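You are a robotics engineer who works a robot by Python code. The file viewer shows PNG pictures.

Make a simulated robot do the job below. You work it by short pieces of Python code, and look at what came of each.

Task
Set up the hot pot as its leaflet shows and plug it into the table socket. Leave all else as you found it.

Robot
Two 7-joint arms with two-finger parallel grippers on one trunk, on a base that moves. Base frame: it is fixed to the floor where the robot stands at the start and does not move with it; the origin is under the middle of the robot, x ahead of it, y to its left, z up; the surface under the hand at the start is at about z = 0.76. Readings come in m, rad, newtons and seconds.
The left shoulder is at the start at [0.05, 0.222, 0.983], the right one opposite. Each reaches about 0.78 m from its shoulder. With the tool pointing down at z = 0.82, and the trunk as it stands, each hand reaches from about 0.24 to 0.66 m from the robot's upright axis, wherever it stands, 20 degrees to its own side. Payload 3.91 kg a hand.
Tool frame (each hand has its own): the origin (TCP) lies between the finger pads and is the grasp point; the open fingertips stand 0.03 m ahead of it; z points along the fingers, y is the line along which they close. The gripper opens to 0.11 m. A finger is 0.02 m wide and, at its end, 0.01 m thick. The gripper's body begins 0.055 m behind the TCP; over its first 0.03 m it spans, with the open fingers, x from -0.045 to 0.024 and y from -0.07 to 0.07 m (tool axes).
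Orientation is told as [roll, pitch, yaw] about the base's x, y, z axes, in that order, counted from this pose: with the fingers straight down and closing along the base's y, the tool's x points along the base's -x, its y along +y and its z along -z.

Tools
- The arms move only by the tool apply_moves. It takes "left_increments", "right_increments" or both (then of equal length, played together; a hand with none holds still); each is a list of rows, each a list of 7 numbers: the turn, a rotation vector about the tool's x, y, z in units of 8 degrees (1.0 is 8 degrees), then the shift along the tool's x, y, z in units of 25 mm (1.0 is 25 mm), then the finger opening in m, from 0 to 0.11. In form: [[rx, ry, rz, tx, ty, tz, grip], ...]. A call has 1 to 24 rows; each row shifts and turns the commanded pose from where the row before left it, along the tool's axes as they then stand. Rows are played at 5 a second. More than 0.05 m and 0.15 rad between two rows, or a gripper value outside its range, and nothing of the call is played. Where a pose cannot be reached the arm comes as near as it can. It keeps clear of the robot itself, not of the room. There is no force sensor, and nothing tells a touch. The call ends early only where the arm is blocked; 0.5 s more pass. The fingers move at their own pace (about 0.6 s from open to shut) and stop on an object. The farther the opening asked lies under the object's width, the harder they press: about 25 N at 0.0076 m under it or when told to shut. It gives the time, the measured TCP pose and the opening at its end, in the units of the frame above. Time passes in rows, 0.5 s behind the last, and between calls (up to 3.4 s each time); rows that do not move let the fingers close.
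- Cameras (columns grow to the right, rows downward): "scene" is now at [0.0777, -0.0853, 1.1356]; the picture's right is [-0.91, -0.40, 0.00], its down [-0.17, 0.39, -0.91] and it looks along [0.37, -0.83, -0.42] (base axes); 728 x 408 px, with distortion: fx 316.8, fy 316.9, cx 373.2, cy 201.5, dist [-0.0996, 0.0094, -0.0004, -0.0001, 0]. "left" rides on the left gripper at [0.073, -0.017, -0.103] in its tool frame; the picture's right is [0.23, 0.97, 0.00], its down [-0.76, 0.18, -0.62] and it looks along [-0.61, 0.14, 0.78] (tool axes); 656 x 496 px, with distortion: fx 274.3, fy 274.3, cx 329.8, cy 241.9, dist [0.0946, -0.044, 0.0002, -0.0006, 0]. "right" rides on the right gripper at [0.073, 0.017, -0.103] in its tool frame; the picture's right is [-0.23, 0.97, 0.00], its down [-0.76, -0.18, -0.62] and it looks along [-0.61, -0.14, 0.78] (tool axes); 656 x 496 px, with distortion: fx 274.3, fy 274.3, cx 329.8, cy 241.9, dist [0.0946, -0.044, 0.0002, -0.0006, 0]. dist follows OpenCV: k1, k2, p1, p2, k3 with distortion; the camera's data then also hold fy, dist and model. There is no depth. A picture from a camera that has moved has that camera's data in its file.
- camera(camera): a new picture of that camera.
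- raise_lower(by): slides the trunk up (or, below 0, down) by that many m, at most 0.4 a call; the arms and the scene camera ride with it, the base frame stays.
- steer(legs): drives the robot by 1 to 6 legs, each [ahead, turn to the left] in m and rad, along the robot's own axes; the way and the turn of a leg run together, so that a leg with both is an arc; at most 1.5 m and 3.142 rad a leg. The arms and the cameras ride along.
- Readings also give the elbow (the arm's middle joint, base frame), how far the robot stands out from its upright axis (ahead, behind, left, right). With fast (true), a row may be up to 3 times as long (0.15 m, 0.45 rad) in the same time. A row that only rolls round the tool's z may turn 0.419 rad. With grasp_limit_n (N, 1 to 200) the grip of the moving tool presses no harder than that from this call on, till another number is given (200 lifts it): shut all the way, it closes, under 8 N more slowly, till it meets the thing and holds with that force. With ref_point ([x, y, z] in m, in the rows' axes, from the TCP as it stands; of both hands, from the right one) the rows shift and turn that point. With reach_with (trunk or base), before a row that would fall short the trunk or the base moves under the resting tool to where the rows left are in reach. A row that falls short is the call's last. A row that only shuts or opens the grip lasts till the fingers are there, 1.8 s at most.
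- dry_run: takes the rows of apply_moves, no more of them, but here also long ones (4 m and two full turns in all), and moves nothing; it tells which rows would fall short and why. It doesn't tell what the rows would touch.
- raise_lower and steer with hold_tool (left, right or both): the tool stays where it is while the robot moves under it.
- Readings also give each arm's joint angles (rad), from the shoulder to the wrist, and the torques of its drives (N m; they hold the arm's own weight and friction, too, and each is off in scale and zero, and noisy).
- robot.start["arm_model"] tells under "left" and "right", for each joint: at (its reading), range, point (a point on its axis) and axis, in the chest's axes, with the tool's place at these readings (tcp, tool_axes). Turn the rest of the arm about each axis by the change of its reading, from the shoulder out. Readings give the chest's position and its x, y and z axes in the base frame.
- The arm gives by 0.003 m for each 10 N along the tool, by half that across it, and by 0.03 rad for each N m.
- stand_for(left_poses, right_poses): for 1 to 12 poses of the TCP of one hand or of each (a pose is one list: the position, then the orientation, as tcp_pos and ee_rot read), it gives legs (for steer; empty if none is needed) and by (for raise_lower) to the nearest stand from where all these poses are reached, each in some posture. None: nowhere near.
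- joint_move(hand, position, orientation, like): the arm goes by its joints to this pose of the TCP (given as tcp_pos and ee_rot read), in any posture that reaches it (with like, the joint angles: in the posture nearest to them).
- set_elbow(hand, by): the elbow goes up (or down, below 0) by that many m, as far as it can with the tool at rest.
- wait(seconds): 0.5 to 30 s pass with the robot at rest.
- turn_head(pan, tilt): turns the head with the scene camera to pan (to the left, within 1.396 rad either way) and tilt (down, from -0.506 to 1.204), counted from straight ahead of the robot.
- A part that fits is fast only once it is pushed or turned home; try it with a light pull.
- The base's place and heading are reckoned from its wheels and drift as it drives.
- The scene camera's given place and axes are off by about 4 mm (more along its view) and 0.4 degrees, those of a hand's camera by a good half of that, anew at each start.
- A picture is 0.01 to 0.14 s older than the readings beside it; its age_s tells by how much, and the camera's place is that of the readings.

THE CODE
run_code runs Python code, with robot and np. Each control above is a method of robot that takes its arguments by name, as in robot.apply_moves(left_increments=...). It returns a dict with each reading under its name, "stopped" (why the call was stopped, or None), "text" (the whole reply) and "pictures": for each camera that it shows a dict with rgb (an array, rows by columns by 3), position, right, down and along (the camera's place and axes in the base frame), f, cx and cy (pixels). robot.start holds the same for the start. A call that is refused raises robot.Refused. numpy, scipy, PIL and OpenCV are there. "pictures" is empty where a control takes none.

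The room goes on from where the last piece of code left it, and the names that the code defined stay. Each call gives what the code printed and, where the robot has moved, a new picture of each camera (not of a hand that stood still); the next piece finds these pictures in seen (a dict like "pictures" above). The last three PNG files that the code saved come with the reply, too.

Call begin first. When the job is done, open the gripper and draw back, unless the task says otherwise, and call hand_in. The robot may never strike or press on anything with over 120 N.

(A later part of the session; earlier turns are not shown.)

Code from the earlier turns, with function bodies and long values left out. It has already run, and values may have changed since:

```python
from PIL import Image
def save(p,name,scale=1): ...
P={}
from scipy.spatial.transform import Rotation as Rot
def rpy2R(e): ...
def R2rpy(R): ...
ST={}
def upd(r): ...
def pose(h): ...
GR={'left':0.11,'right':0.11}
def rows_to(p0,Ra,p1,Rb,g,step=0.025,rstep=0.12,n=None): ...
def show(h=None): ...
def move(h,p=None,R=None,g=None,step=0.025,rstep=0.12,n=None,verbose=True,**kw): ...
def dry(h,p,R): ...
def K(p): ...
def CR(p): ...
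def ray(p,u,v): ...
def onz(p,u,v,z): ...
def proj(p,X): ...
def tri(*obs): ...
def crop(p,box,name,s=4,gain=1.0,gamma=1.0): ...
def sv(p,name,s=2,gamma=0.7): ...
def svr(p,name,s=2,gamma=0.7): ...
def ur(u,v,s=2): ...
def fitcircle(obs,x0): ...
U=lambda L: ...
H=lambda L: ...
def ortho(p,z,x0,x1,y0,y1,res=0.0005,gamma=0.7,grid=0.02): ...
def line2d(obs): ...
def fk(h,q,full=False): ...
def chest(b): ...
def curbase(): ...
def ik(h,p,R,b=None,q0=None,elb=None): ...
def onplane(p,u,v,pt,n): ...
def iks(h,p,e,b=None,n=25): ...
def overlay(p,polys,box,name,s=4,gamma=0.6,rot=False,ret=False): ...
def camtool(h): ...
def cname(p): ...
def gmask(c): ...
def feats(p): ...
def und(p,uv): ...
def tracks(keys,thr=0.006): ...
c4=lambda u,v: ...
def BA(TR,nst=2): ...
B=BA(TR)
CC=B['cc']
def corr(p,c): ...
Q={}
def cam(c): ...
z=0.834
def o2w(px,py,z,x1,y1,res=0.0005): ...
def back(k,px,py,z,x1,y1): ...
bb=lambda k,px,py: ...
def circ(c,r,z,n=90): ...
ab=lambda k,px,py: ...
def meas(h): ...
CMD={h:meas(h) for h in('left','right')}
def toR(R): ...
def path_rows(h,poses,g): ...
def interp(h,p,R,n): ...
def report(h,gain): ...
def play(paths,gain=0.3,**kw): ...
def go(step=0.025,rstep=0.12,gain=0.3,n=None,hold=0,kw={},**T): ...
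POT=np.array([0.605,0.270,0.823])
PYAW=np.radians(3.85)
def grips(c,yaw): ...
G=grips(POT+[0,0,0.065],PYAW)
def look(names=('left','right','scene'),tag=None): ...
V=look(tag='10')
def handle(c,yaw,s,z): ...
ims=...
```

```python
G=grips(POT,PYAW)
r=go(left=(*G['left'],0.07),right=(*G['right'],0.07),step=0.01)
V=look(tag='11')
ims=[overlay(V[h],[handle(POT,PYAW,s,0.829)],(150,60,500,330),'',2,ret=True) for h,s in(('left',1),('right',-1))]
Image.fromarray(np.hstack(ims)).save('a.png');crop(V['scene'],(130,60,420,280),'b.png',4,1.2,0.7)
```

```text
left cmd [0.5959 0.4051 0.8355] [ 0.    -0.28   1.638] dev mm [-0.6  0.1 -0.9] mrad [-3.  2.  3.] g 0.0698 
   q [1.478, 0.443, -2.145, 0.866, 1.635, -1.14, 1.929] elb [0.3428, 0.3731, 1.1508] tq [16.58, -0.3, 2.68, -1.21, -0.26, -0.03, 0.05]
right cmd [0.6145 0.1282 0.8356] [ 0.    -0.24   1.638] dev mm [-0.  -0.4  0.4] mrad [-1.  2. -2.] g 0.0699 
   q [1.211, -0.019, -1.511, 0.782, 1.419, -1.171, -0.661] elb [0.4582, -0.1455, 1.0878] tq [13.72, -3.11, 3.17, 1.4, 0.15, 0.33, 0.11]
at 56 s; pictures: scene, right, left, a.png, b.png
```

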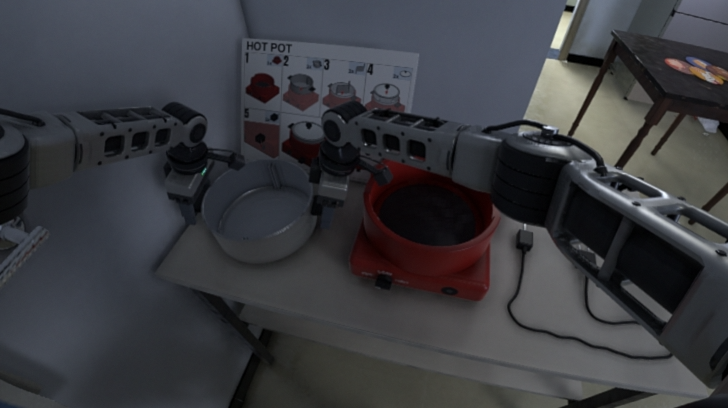

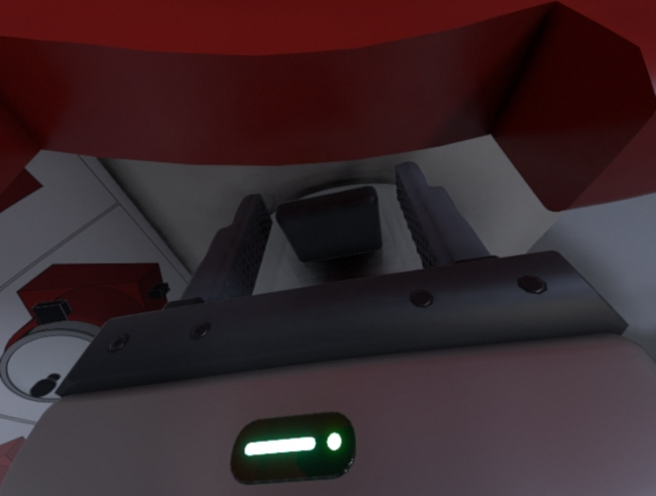

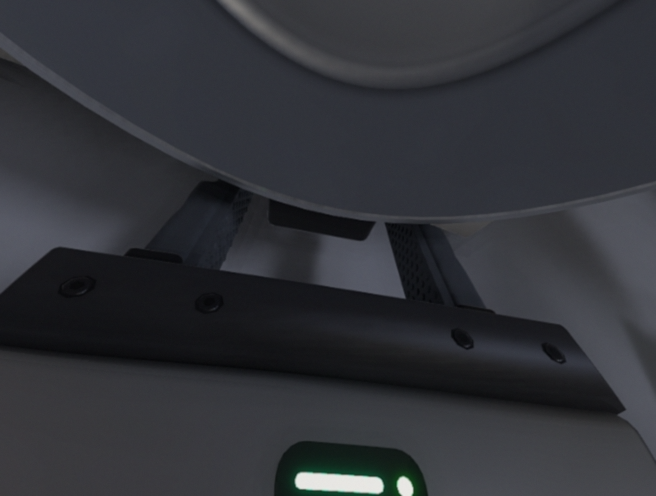

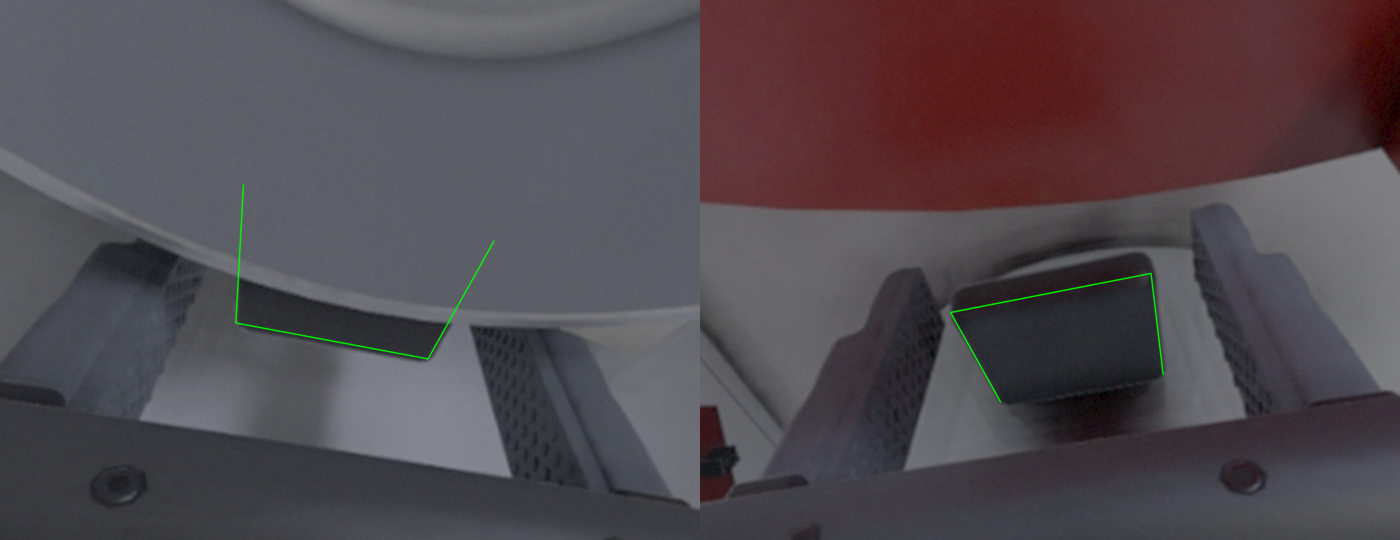

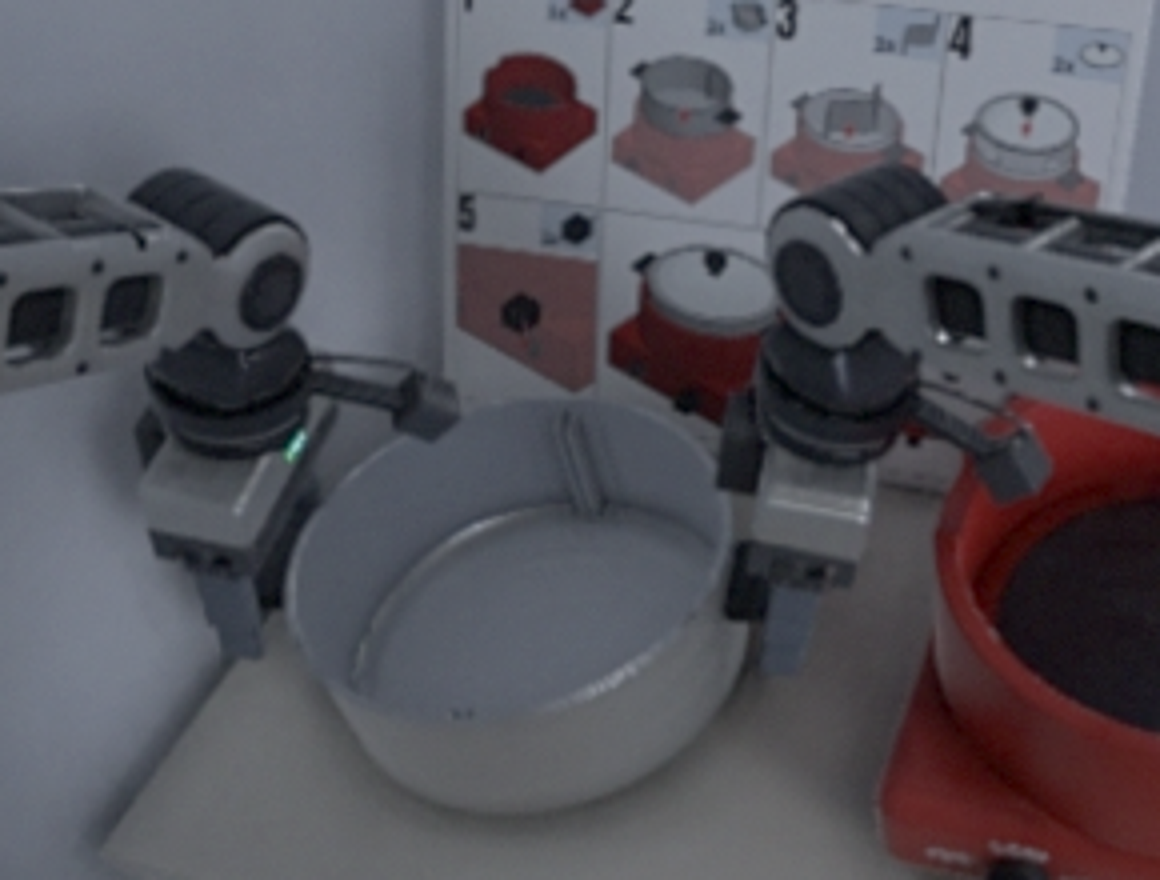

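```python
r=go(left=(None,None,0.052),right=(None,None,0.052),hold=1,gain=0)
r=go(left=(None,None,0.0),right=(None,None,0.0),hold=4,gain=0)
PC=[POT.copy(),PYAW]
def potgo(c,yaw,step=0.012,gain=0):
    c=np.array(c,float);n=max(1,int(np.ceil(max(np.linalg.norm(c-PC[0])/step,abs(yaw-PC[1])/0.03))))
    paths={'left':[],'right':[]}
    for i in range(n):
        s=(i+1)/n;ci=PC[0]+(c-PC[0])*s;D=Rot.from_euler('z',(yaw-PC[1])*s).as_matrix()
        for h in paths: paths[h].append((ci+D@(CMD[h][0]-PC[0]),D@CMD[h][1]))
    r=play(paths,gain);PC[0]=c;PC[1]=yaw;return r
r=potgo(POT+[0,0,0.03],PYAW,0.006)
V=look(tag='12');crop(V['scene'],(130,60,420,280),'b.png',4,1.2,0.7)
```

```text
left cmd [0.5957 0.4051 0.8352] [ 1.000e-03 -2.790e-01  1.639e+00] dev mm [-0.4  0.2 -0.8] mrad [-2.  1.  2.] g 0.052 
   q [1.478, 0.443, -2.147, 0.866, 1.635, -1.138, 1.929] elb [0.3428, 0.3731, 1.1508] tq [16.59, 0.18, 2.61, -1.45, -0.2, -0.09, 0.07]
right cmd [0.6145 0.1281 0.8357] [ 1.000e-03 -2.400e-01  1.637e+00] dev mm [-0.1 -0.3  0.3] mrad [ 1.  1. -1.] g 0.0517 
   q [1.211, -0.019, -1.511, 0.782, 1.419, -1.171, -0.661] elb [0.4582, -0.1455, 1.0878] tq [13.86, -2.82, 3.18, 1.14, 0.23, 0.25, 0.11]
left cmd [0.5957 0.4051 0.8352] [ 1.000e-03 -2.790e-01  1.639e+00] dev mm [-0.3 -0.2 -0.7] mrad [-3.  1.  2.] g 0.0497 
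   q [1.478, 0.443, -2.145, 0.867, 1.635, -1.138, 1.93] elb [0.3435, 0.374, 1.1515] tq [16.69, 0.19, 2.66, -1.55, -0.25, -0.12, 0.08]
right cmd [0.6145 0.1281 0.8357] [ 1.000e-03 -2.400e-01  1.637e+00] dev mm [-0.2 -0.3  0.3] mrad [0. 1. 1.] g 0.0497 
   q [1.211, -0.019, -1.511, 0.782, 1.419, -1.171, -0.663] elb [0.4582, -0.1455, 1.0878] tq [13.92, -2.89, 3.08, 1.24, 0.19, 0.28, 0.09]
left cmd [0.5957 0.4051 0.8652] [ 1.000e-03 -2.790e-01  1.639e+00] dev mm [-0.2  0.2 -0.4] mrad [-3.  1.  3.] g 0.0497 
   q [1.562, 0.49, -2.133, 0.96, 1.627, -1.201, 1.951] elb [0.338, 0.3829, 1.1703] tq [17.37, -0.76, 3.27, -1.85, -0.37, -0.22, 0.04]
right cmd [0.6145 0.1281 0.8657] [ 1.000e-03 -2.400e-01  1.637e+00] dev mm [-0.4 -0.3  0.3] mrad [-2.  1.  2.] g 0.0497 
   q [1.265, 0.019, -1.484, 0.878, 1.421, -1.241, -0.607] elb [0.4605, -0.1588, 1.0969] tq [15.49, -1.63, 4.17, 1.82, 0.2, 0.36, 0.2]
at 60 s; pictures: scene, right, left, b.png
```

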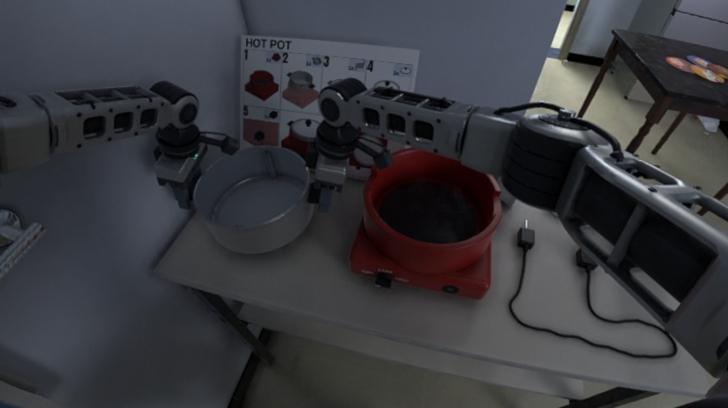

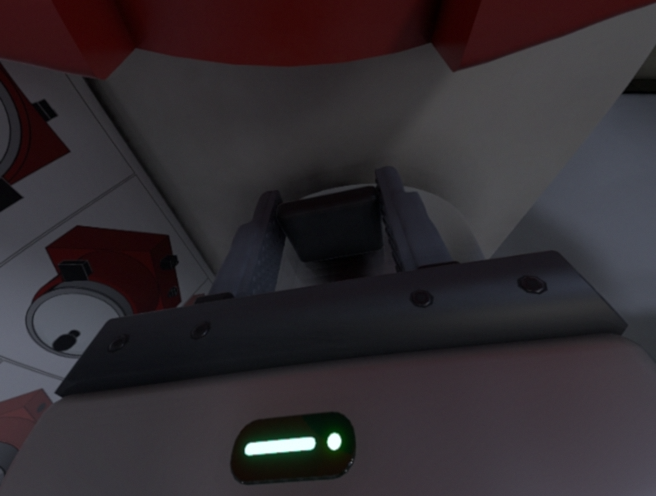

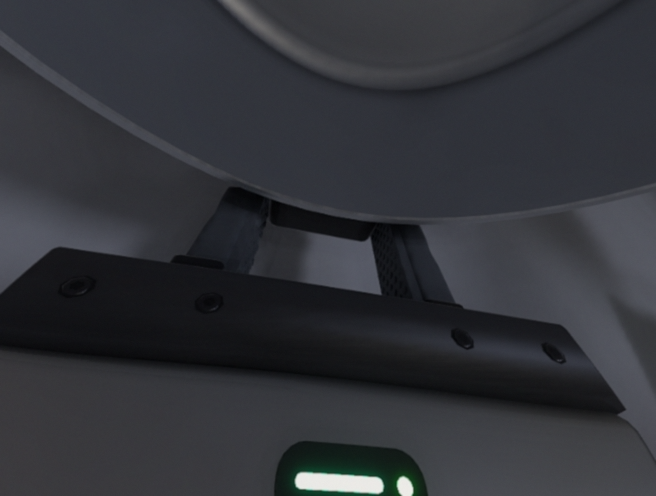

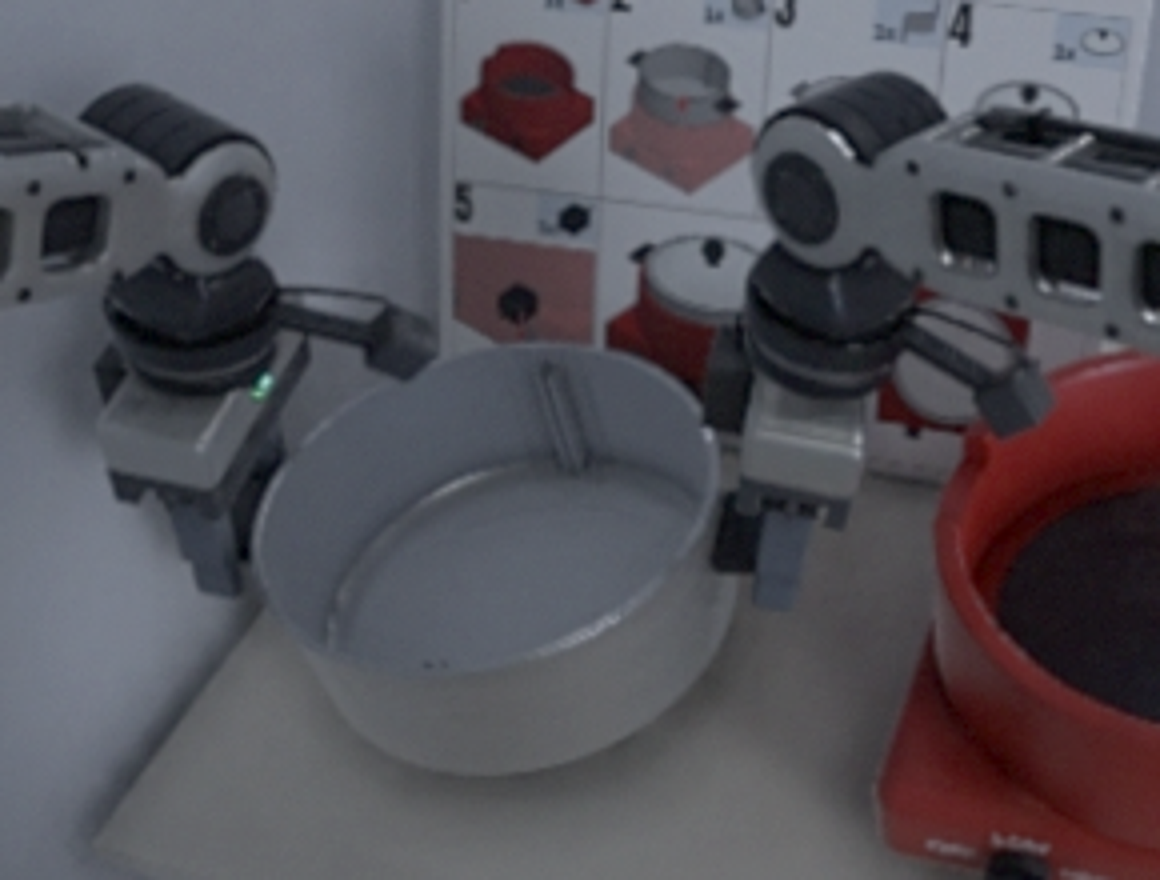

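```python
BASE=np.array([0.5955,-0.0665]);BYAW=np.radians(-7.9)
r=potgo(POT+[-0.003,-0.025,0.175],PYAW,0.012)
if not r['stopped']:
    r=potgo([BASE[0],BASE[1],POT[2]+0.175],BYAW,0.015)
V=look(tag='13');crop(V['scene'],(280,20,600,310),'b.png',4,1.2,0.7)
```

```text
left cmd [0.5927 0.3801 1.0102] [ 1.000e-03 -2.790e-01  1.639e+00] dev mm [-0.3 -0.1 -0.2] mrad [-2. -0.  1.] g 0.0497 
   q [1.861, 0.546, -2.089, 1.164, 1.691, -1.457, 1.995] elb [0.323, 0.3972, 1.2475] tq [17.35, -0.7, 3.68, -2.65, -0.94, -0.28, 0.06]
right cmd [0.6115 0.1031 1.0107] [ 1.000e-03 -2.400e-01  1.637e+00] dev mm [-1.1  0.5 -0.5] mrad [5. 2. 0.] g 0.0497 
   q [1.487, 0.169, -1.384, 1.152, 1.538, -1.477, -0.471] elb [0.4784, -0.1968, 1.1638] tq [15.47, 0.24, 4.54, 0.52, 0.14, 0.0, 0.01]
left cmd [0.6139 0.0677 1.0102] [ 1.000e-03 -2.790e-01  1.434e+00] dev mm [ 0.1 -0.   0.4] mrad [-6. -0.  3.] g 0.0497 
   q [1.799, -0.155, -1.969, 0.909, 1.803, -1.55, 2.236] elb [0.3897, 0.2023, 1.237] tq [18.24, 3.02, 3.46, -2.05, -0.31, -0.14, 0.11]
right cmd [ 0.5759 -0.2074  1.0107] [ 1.000e-03 -2.400e-01  1.432e+00] dev mm [ 0.4  0.  -1.2] mrad [ 9. -3.  3.] g 0.0497 
   q [1.381, 1.164, -1.29, 1.85, 1.66, -1.482, -0.562] elb [0.3687, -0.4594, 1.1602] tq [9.84, 1.3, 4.8, 0.73, 0.12, 0.03, 0.06]
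at 68 s; pictures: scene, right, left, b.png
```

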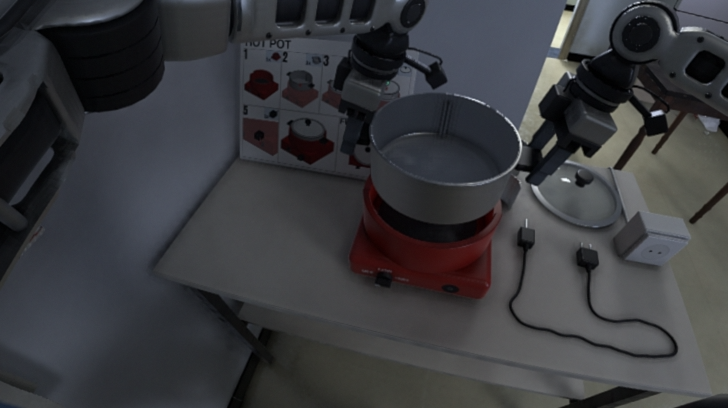

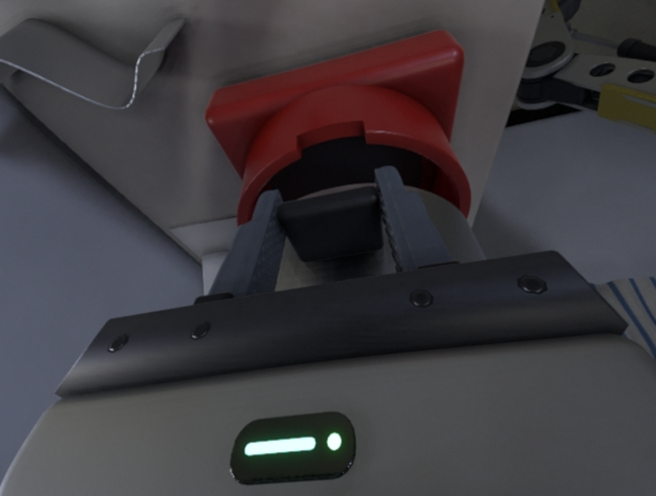

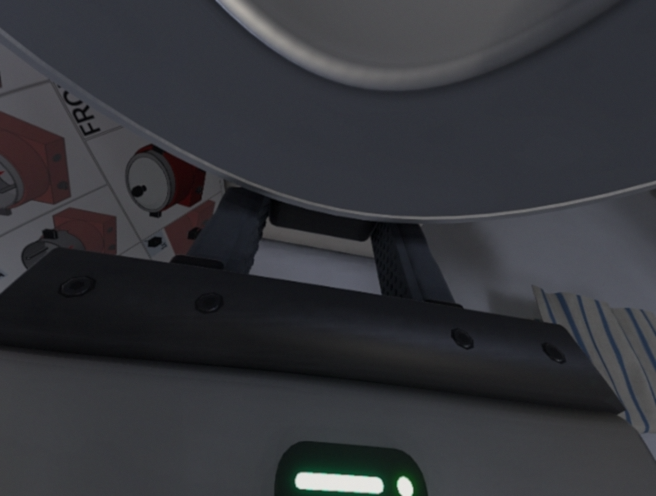

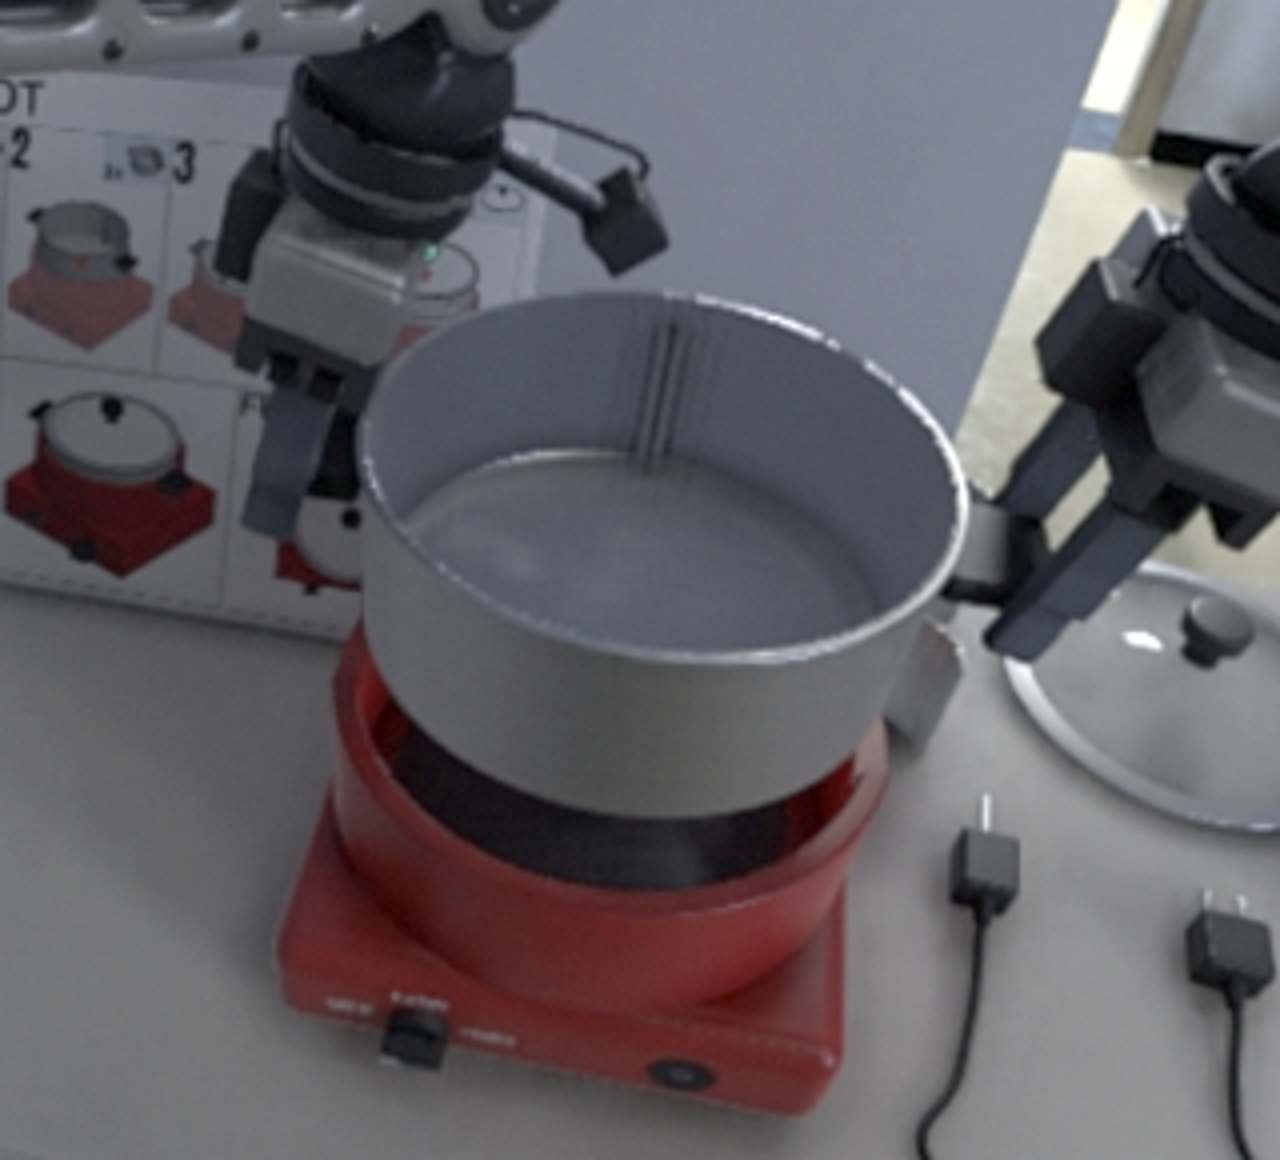

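```python
r=potgo([BASE[0],BASE[1],POT[2]+0.147],BYAW,0.007)
V=look(tag='14')
def notch(s):
    ax=np.array([-np.sin(BYAW),np.cos(BYAW),0]);ay=np.array([np.cos(BYAW),np.sin(BYAW),0]);c=np.array([BASE[0],BASE[1],0])
    return [c+s*ax*0.117+ay*b+[0,0,z] for b,z in[(.0275,.901),(.0275,.886),(-.0275,.886),(-.0275,.901)]]
def potmodel():
    dz=PC[0][2]-POT[2]
    return [circ(PC[0],0.109,0.851+dz),circ(PC[0],0.105,0.765+dz),circ(BASE,0.1205,0.901),circ(BASE,0.11,0.901),notch(-1),handle(PC[0],PC[1],-1,0.829+dz)]
overlay(V['scene'],potmodel(),(330,80,560,310),'a.png',5)
overlay(V['right'],potmodel()[1:],(180,60,520,300),'b.png',4)
```

```text
left cmd [0.6139 0.0677 0.9822] [ 1.000e-03 -2.790e-01  1.434e+00] dev mm [0.  0.5 0.3] mrad [-6.  0.  3.] g 0.0497 
   q [1.745, -0.157, -1.984, 0.911, 1.77, -1.511, 2.253] elb [0.3952, 0.2039, 1.2249] tq [17.78, 2.96, 3.33, -1.76, -0.65, -0.25, 0.02]
right cmd [ 0.5759 -0.2074  0.9827] [ 1.000e-03 -2.400e-01  1.432e+00] dev mm [ 0.2 -0.2 -1. ] mrad [ 6. -3.  5.] g 0.0497 
   q [1.323, 1.164, -1.311, 1.85, 1.618, -1.419, -0.574] elb [0.3706, -0.4631, 1.1539] tq [10.12, 1.09, 4.73, 0.2, -0.13, 0.0, 0.11]
at 69 s; pictures: scene, right, left, a.png, b.png
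```

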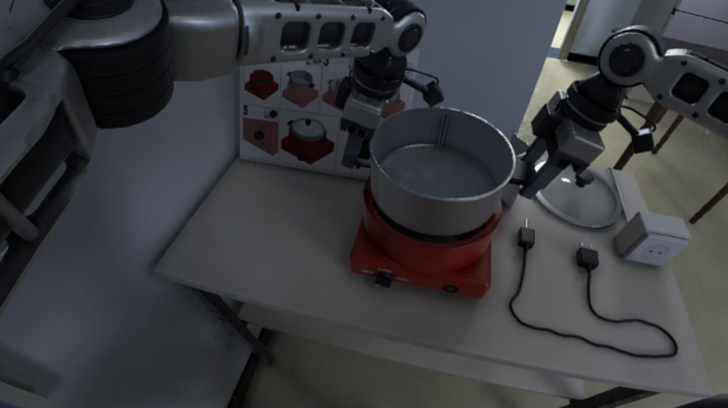

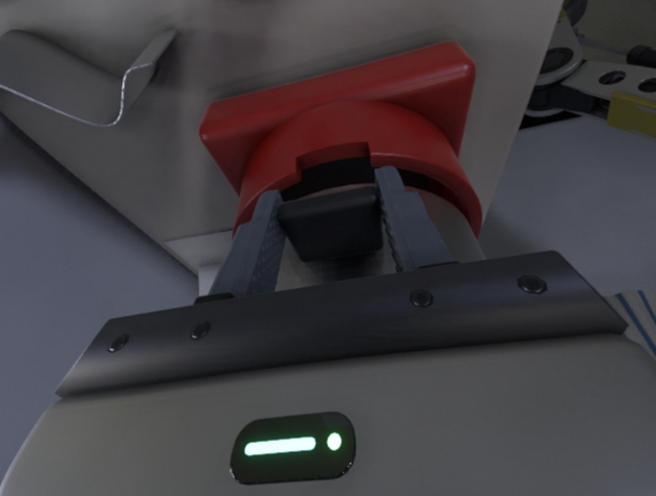

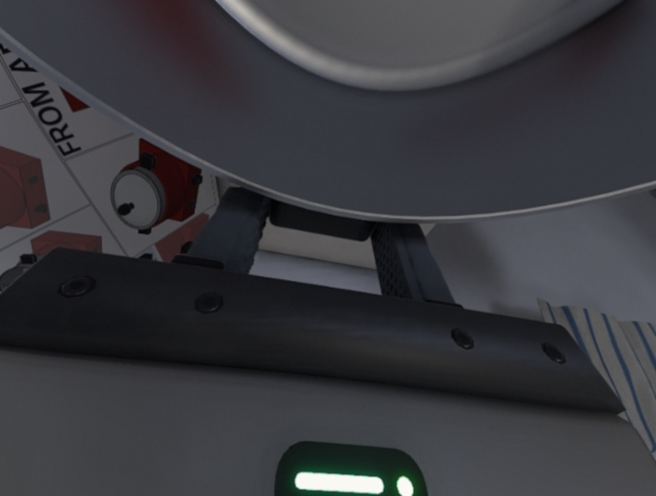

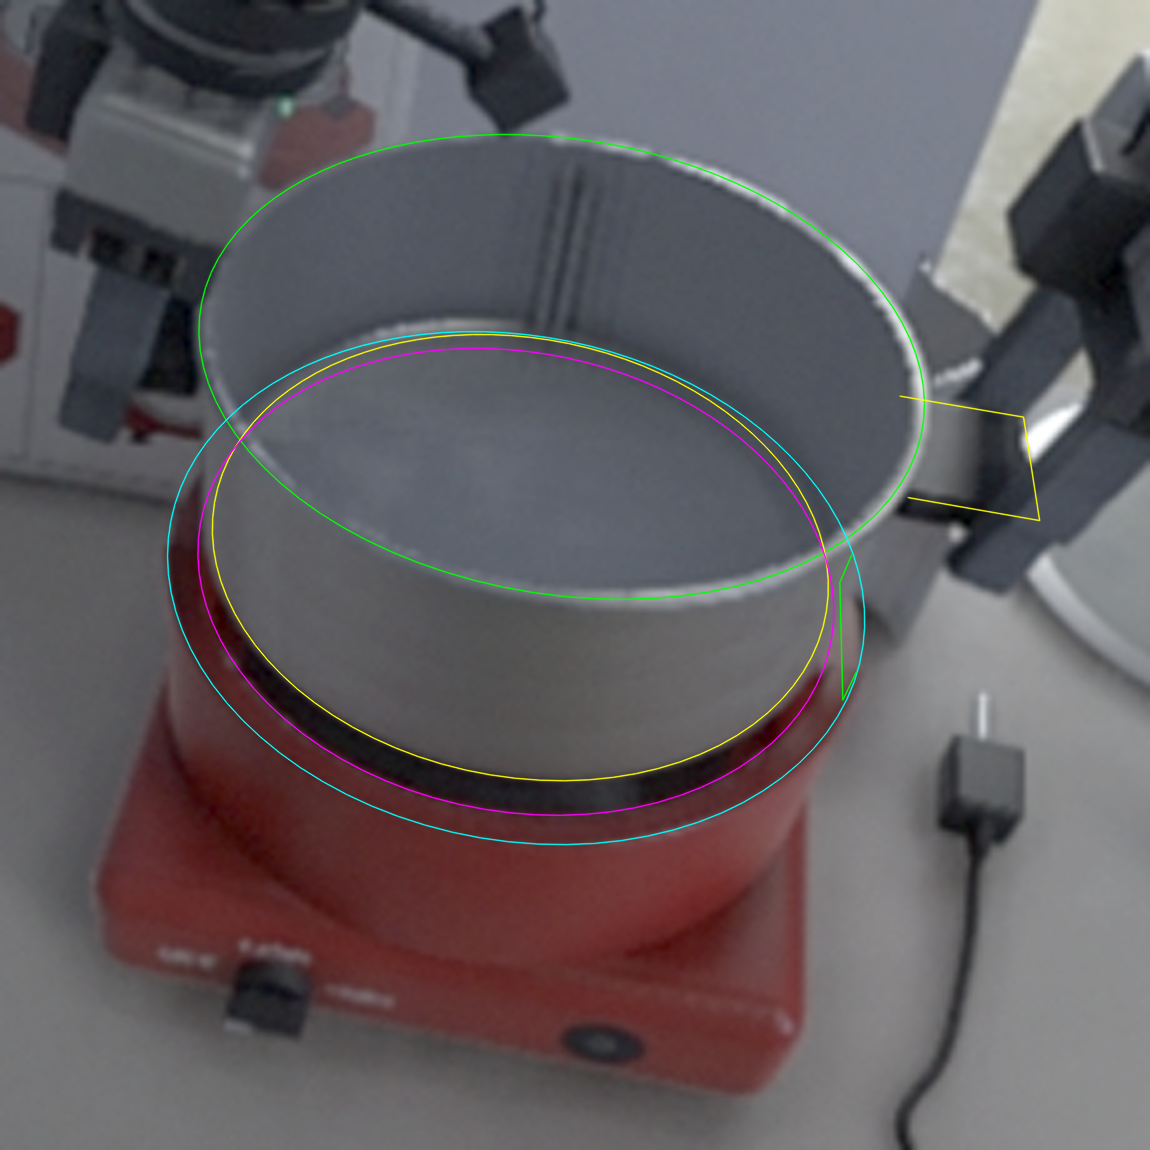

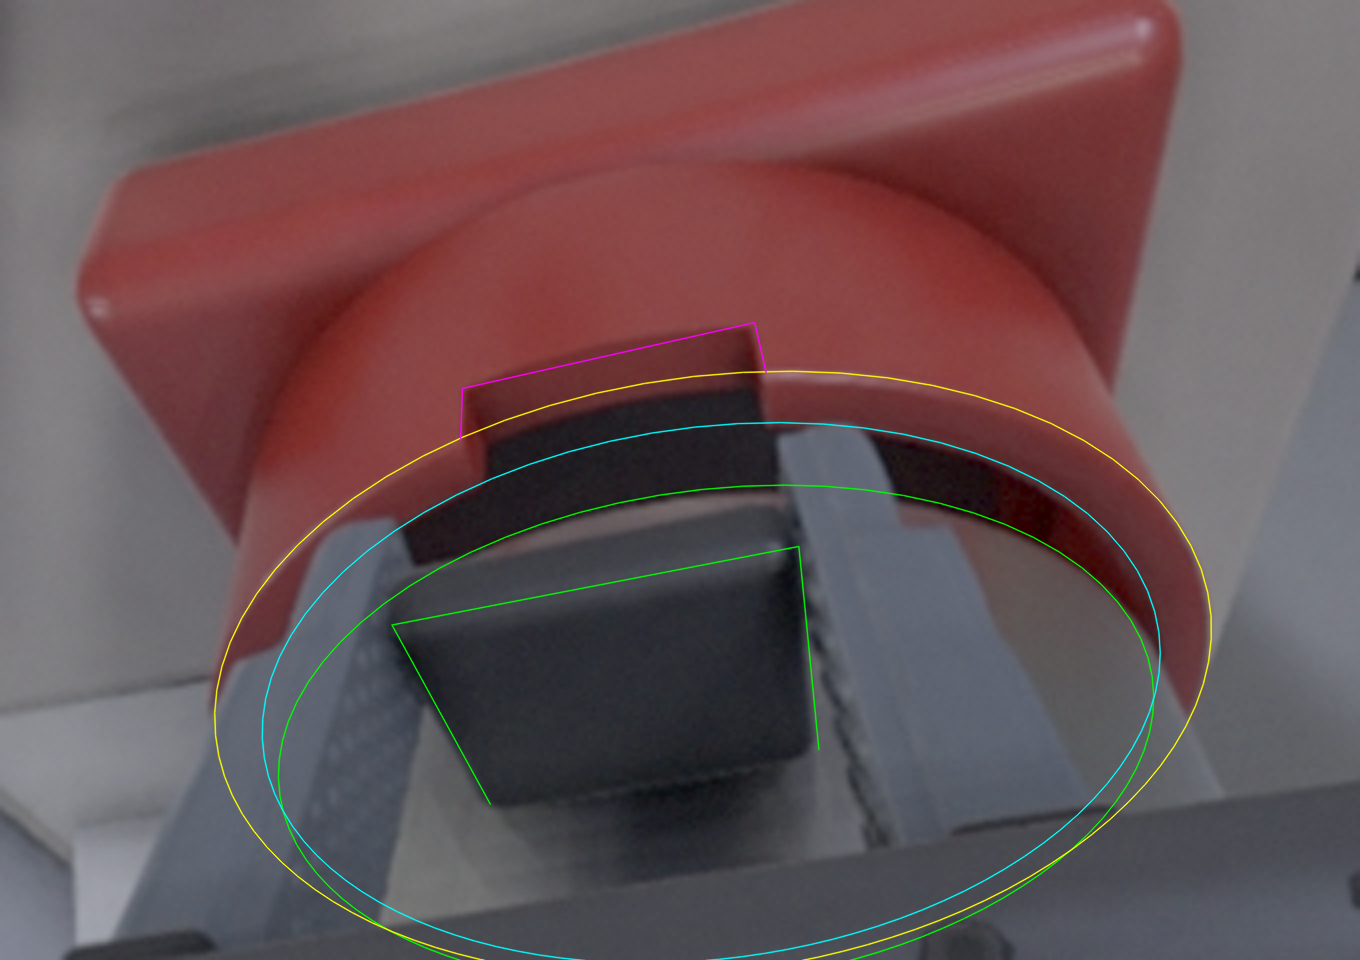

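```python
for dz in(0.135,0.115,0.09):
    r=potgo([BASE[0],BASE[1],POT[2]+dz],BYAW,0.005)
    dev=[np.linalg.norm(meas(h)[0]-CMD[h][0]) for h in CMD]
    if r['stopped'] or max(dev)>0.003:break
V=look(tag='15')
crop(V['scene'],(330,80,560,310),'a.png',5,1.2,0.7)
crop(V['right'],(180,60,520,300),'b.png',4,1.2,0.6)
```

```text
left cmd [0.6139 0.0677 0.9702] [ 1.000e-03 -2.790e-01  1.434e+00] dev mm [-0.  -0.1  0.9] mrad [-5. -1.  3.] g 0.0497 
   q [1.723, -0.161, -1.991, 0.906, 1.754, -1.496, 2.257] elb [0.3942, 0.2023, 1.2151] tq [18.22, 3.01, 3.13, -2.38, -0.79, -0.45, 0.01]
right cmd [ 0.5759 -0.2074  0.9707] [ 1.000e-03 -2.400e-01  1.432e+00] dev mm [-0.5 -0.8 -2.1] mrad [ 4. -2.  4.] g 0.0497 
   q [1.297, 1.164, -1.321, 1.848, 1.599, -1.391, -0.578] elb [0.3646, -0.462, 1.1476] tq [9.33, 3.1, 4.6, 0.76, -0.26, -0.11, 0.07]
left cmd [0.6139 0.0677 0.9502] [ 1.000e-03 -2.790e-01  1.434e+00] dev mm [ 0.1 -0.8  0.9] mrad [-2. -1.  2.] g 0.0497 
   q [1.677, -0.169, -2.007, 0.892, 1.728, -1.466, 2.264] elb [0.396, 0.199, 1.2035] tq [17.94, 2.26, 3.36, -2.03, -0.4, -0.26, 0.05]
right cmd [ 0.5759 -0.2074  0.9507] [ 1.000e-03 -2.400e-01  1.432e+00] dev mm [ 0.6 -1.2 -1.6] mrad [ 4. -2.  3.] g 0.0497 
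   q [1.265, 1.159, -1.358, 1.836, 1.571, -1.332, -0.588] elb [0.3655, -0.4613, 1.1462] tq [9.18, 2.52, 4.33, 0.9, -0.09, 0.0, 0.1]
left cmd [0.6139 0.0677 0.9252] [ 1.000e-03 -2.790e-01  1.434e+00] dev mm [-1.6 -0.8  0.8] mrad [-4. -0.  5.] g 0.0497 
   q [1.625, -0.176, -2.021, 0.874, 1.7, -1.433, 2.271] elb [0.3969, 0.1969, 1.1899] tq [18.28, 2.84, 2.66, -2.36, -0.92, -0.66, -0.02]
right cmd [ 0.5759 -0.2074  0.9257] [ 1.000e-03 -2.400e-01  1.432e+00] dev mm [-0.3 -1.3 -0.7] mrad [ 4. -3.  4.] g 0.0497 
   q [1.216, 1.15, -1.375, 1.822, 1.536, -1.276, -0.599] elb [0.3669, -0.4591, 1.1398] tq [9.02, 3.15, 4.69, 0.03, -0.35, -0.37, 0.02]
at 73 s; pictures: scene, right, left, a.png, b.png
```

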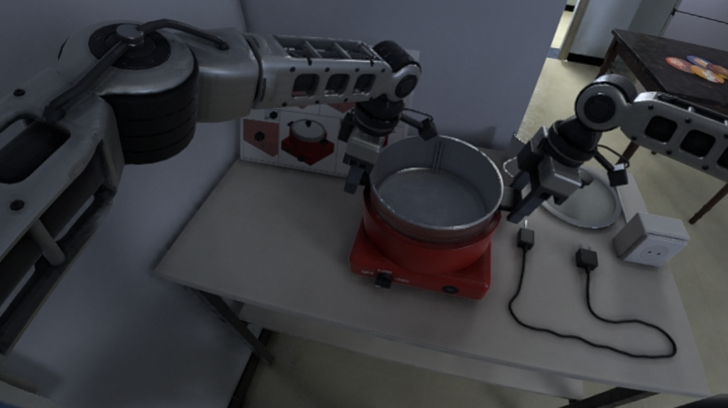

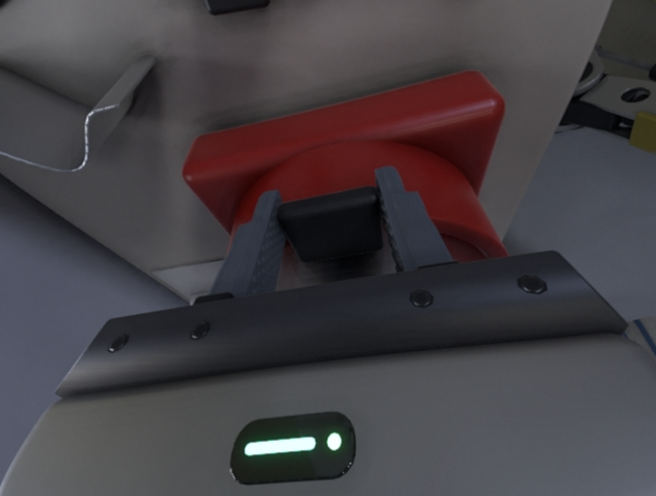

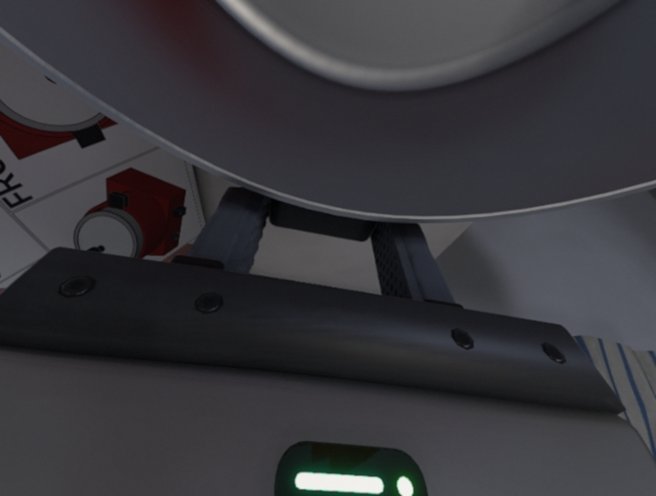

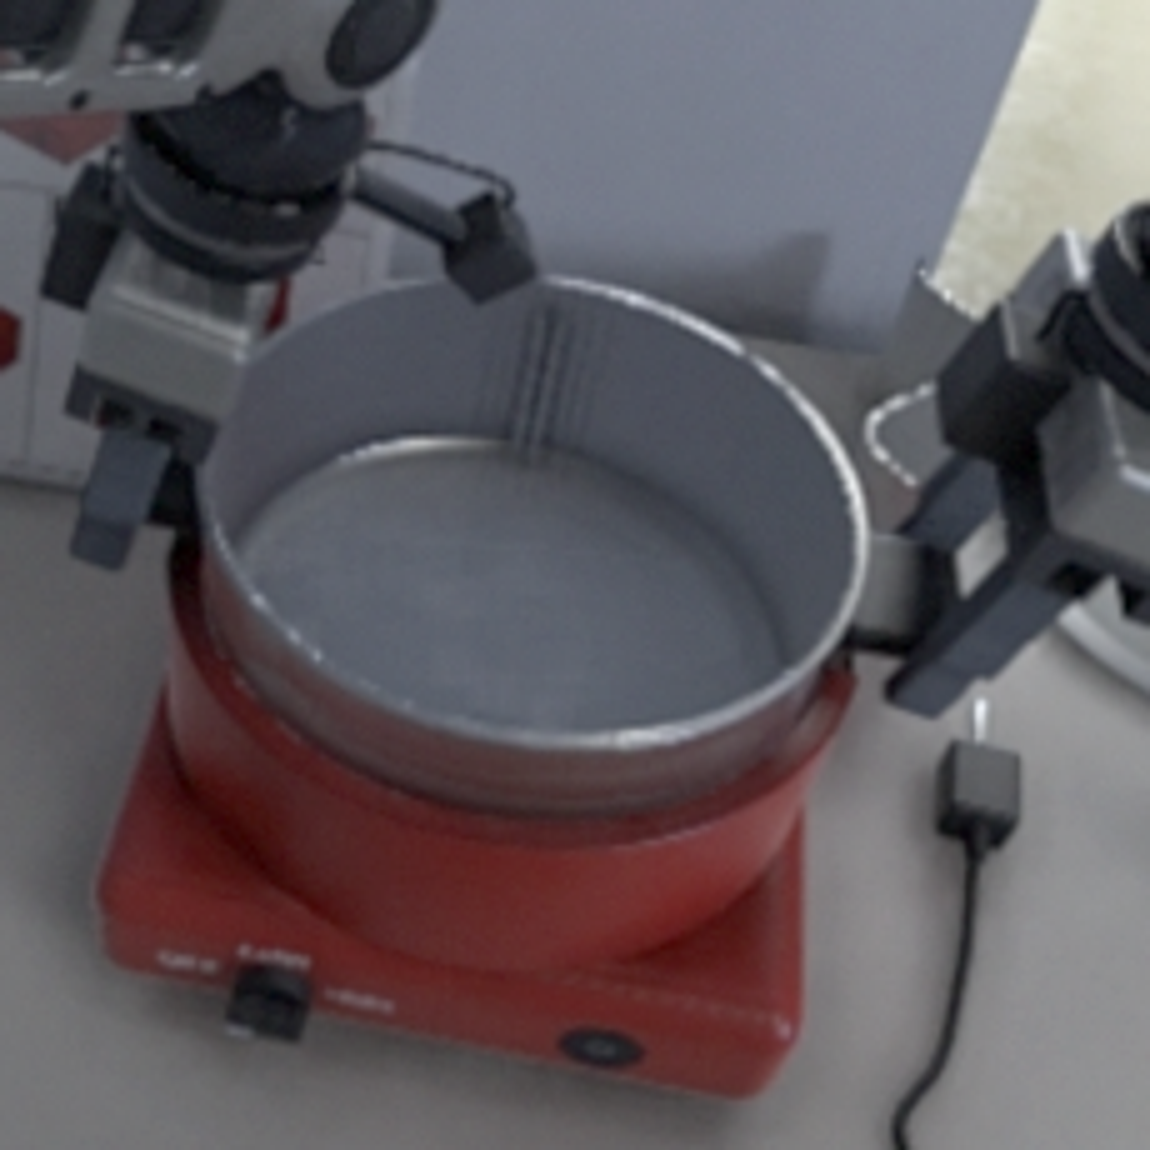

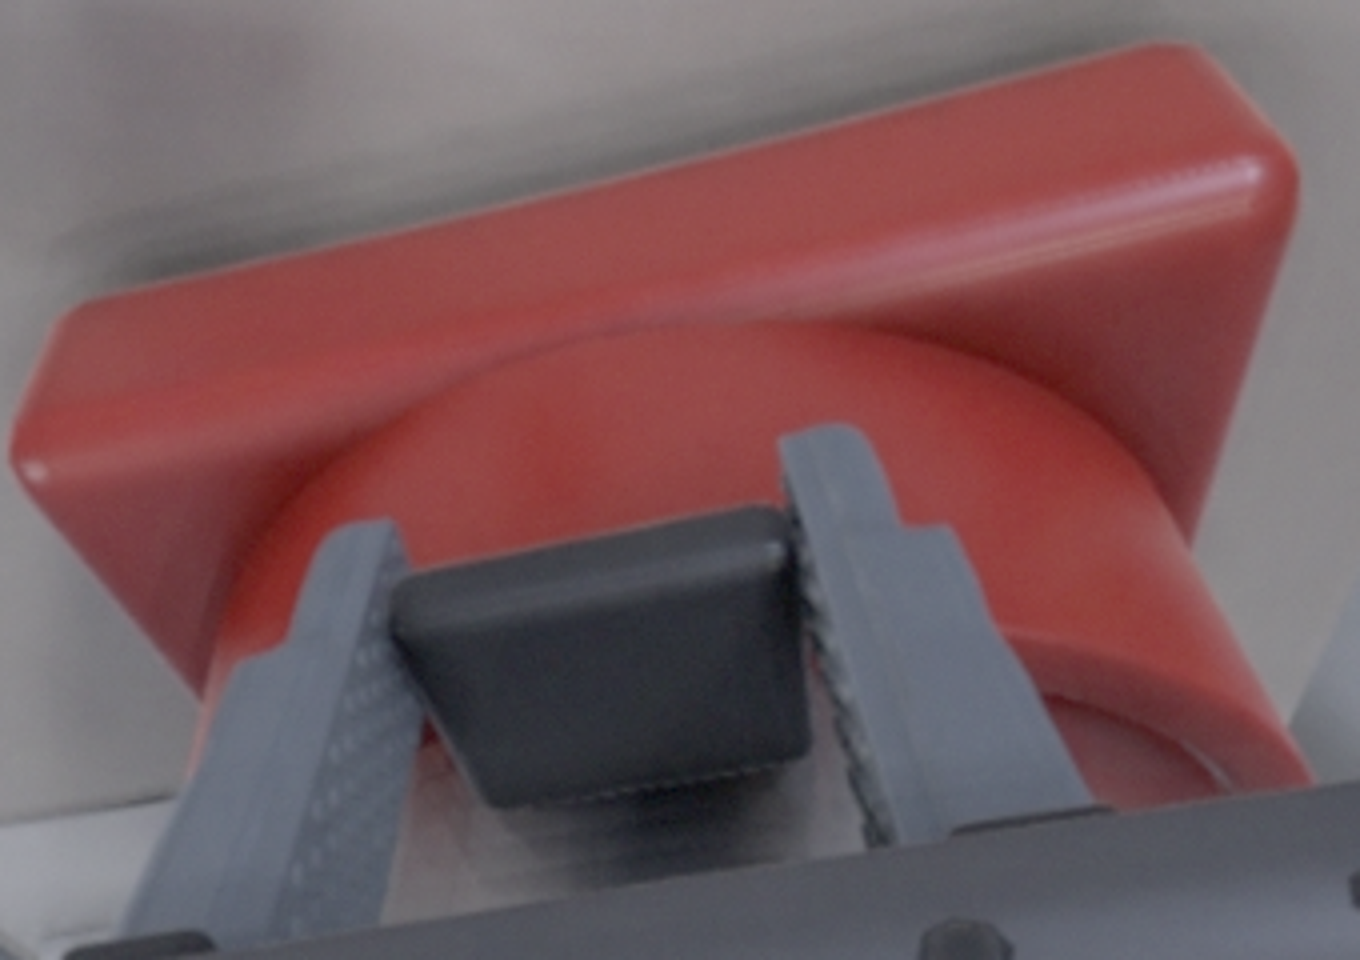

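```python
for dz in(0.082,0.075,0.069,0.065):
    r=potgo([BASE[0],BASE[1],POT[2]+dz],BYAW,0.003)
    dev=[(meas(h)[0]-CMD[h][0])[2] for h in CMD]
    if r['stopped'] or max(dev)>0.0027:break
V=look(tag='16')
crop(V['scene'],(330,80,560,310),'a.png',5,1.2,0.7)
crop(V['right'],(180,60,520,300),'b.png',4,1.2,0.6)
```

```text
left cmd [0.6139 0.0677 0.9172] [ 1.000e-03 -2.790e-01  1.434e+00] dev mm [-0.3 -0.6  0.4] mrad [-6. -0.  1.] g 0.0497 
   q [1.606, -0.182, -2.025, 0.859, 1.689, -1.421, 2.265] elb [0.3948, 0.1947, 1.1853] tq [18.08, 1.36, 2.77, -1.88, -0.9, -0.49, 0.06]
right cmd [ 0.5759 -0.2074  0.9177] [ 1.000e-03 -2.400e-01  1.432e+00] dev mm [ 0.1 -1.1 -0.7] mrad [ 2. -0.  4.] g 0.0497 
   q [1.201, 1.143, -1.382, 1.813, 1.524, -1.26, -0.6] elb [0.3706, -0.4562, 1.1353] tq [9.39, 3.57, 4.92, 0.85, -0.19, 0.0, 0.1]
left cmd [0.6139 0.0677 0.9102] [ 1.000e-03 -2.790e-01  1.434e+00] dev mm [-0.7 -0.8  1.1] mrad [-3. -1.  4.] g 0.0497 
   q [1.592, -0.185, -2.03, 0.85, 1.681, -1.415, 2.267] elb [0.3974, 0.1935, 1.1791] tq [17.68, 1.26, 2.83, -2.22, -0.74, -0.59, -0.04]
right cmd [ 0.5759 -0.2074  0.9107] [ 1.000e-03 -2.400e-01  1.432e+00] dev mm [ 0.1 -1.3 -0.7] mrad [ 4. -2.  5.] g 0.0497 
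   q [1.187, 1.141, -1.386, 1.806, 1.517, -1.243, -0.607] elb [0.367, -0.4551, 1.1331] tq [9.09, 2.88, 4.71, 0.4, -0.16, -0.13, 0.07]
left cmd [0.6139 0.0677 0.9042] [ 1.000e-03 -2.790e-01  1.434e+00] dev mm [-0.5 -0.6  3.2] mrad [-6. -1.  3.] g 0.0497 
   q [1.58, -0.19, -2.03, 0.838, 1.676, -1.408, 2.264] elb [0.3972, 0.1938, 1.1747] tq [16.63, 0.8, 2.8, -2.05, -0.86, -0.35, -0.01]
right cmd [ 0.5759 -0.2074  0.9047] [ 1.000e-03 -2.400e-01  1.432e+00] dev mm [ 0.7 -0.2  1.2] mrad [ 3. -2.  4.] g 0.0497 
   q [1.178, 1.136, -1.389, 1.799, 1.51, -1.234, -0.609] elb [0.3676, -0.4573, 1.1297] tq [8.44, 3.9, 4.07, 0.12, -0.57, -0.22, 0.08]
at 76 s; pictures: scene, right, left, a.png, b.png
```

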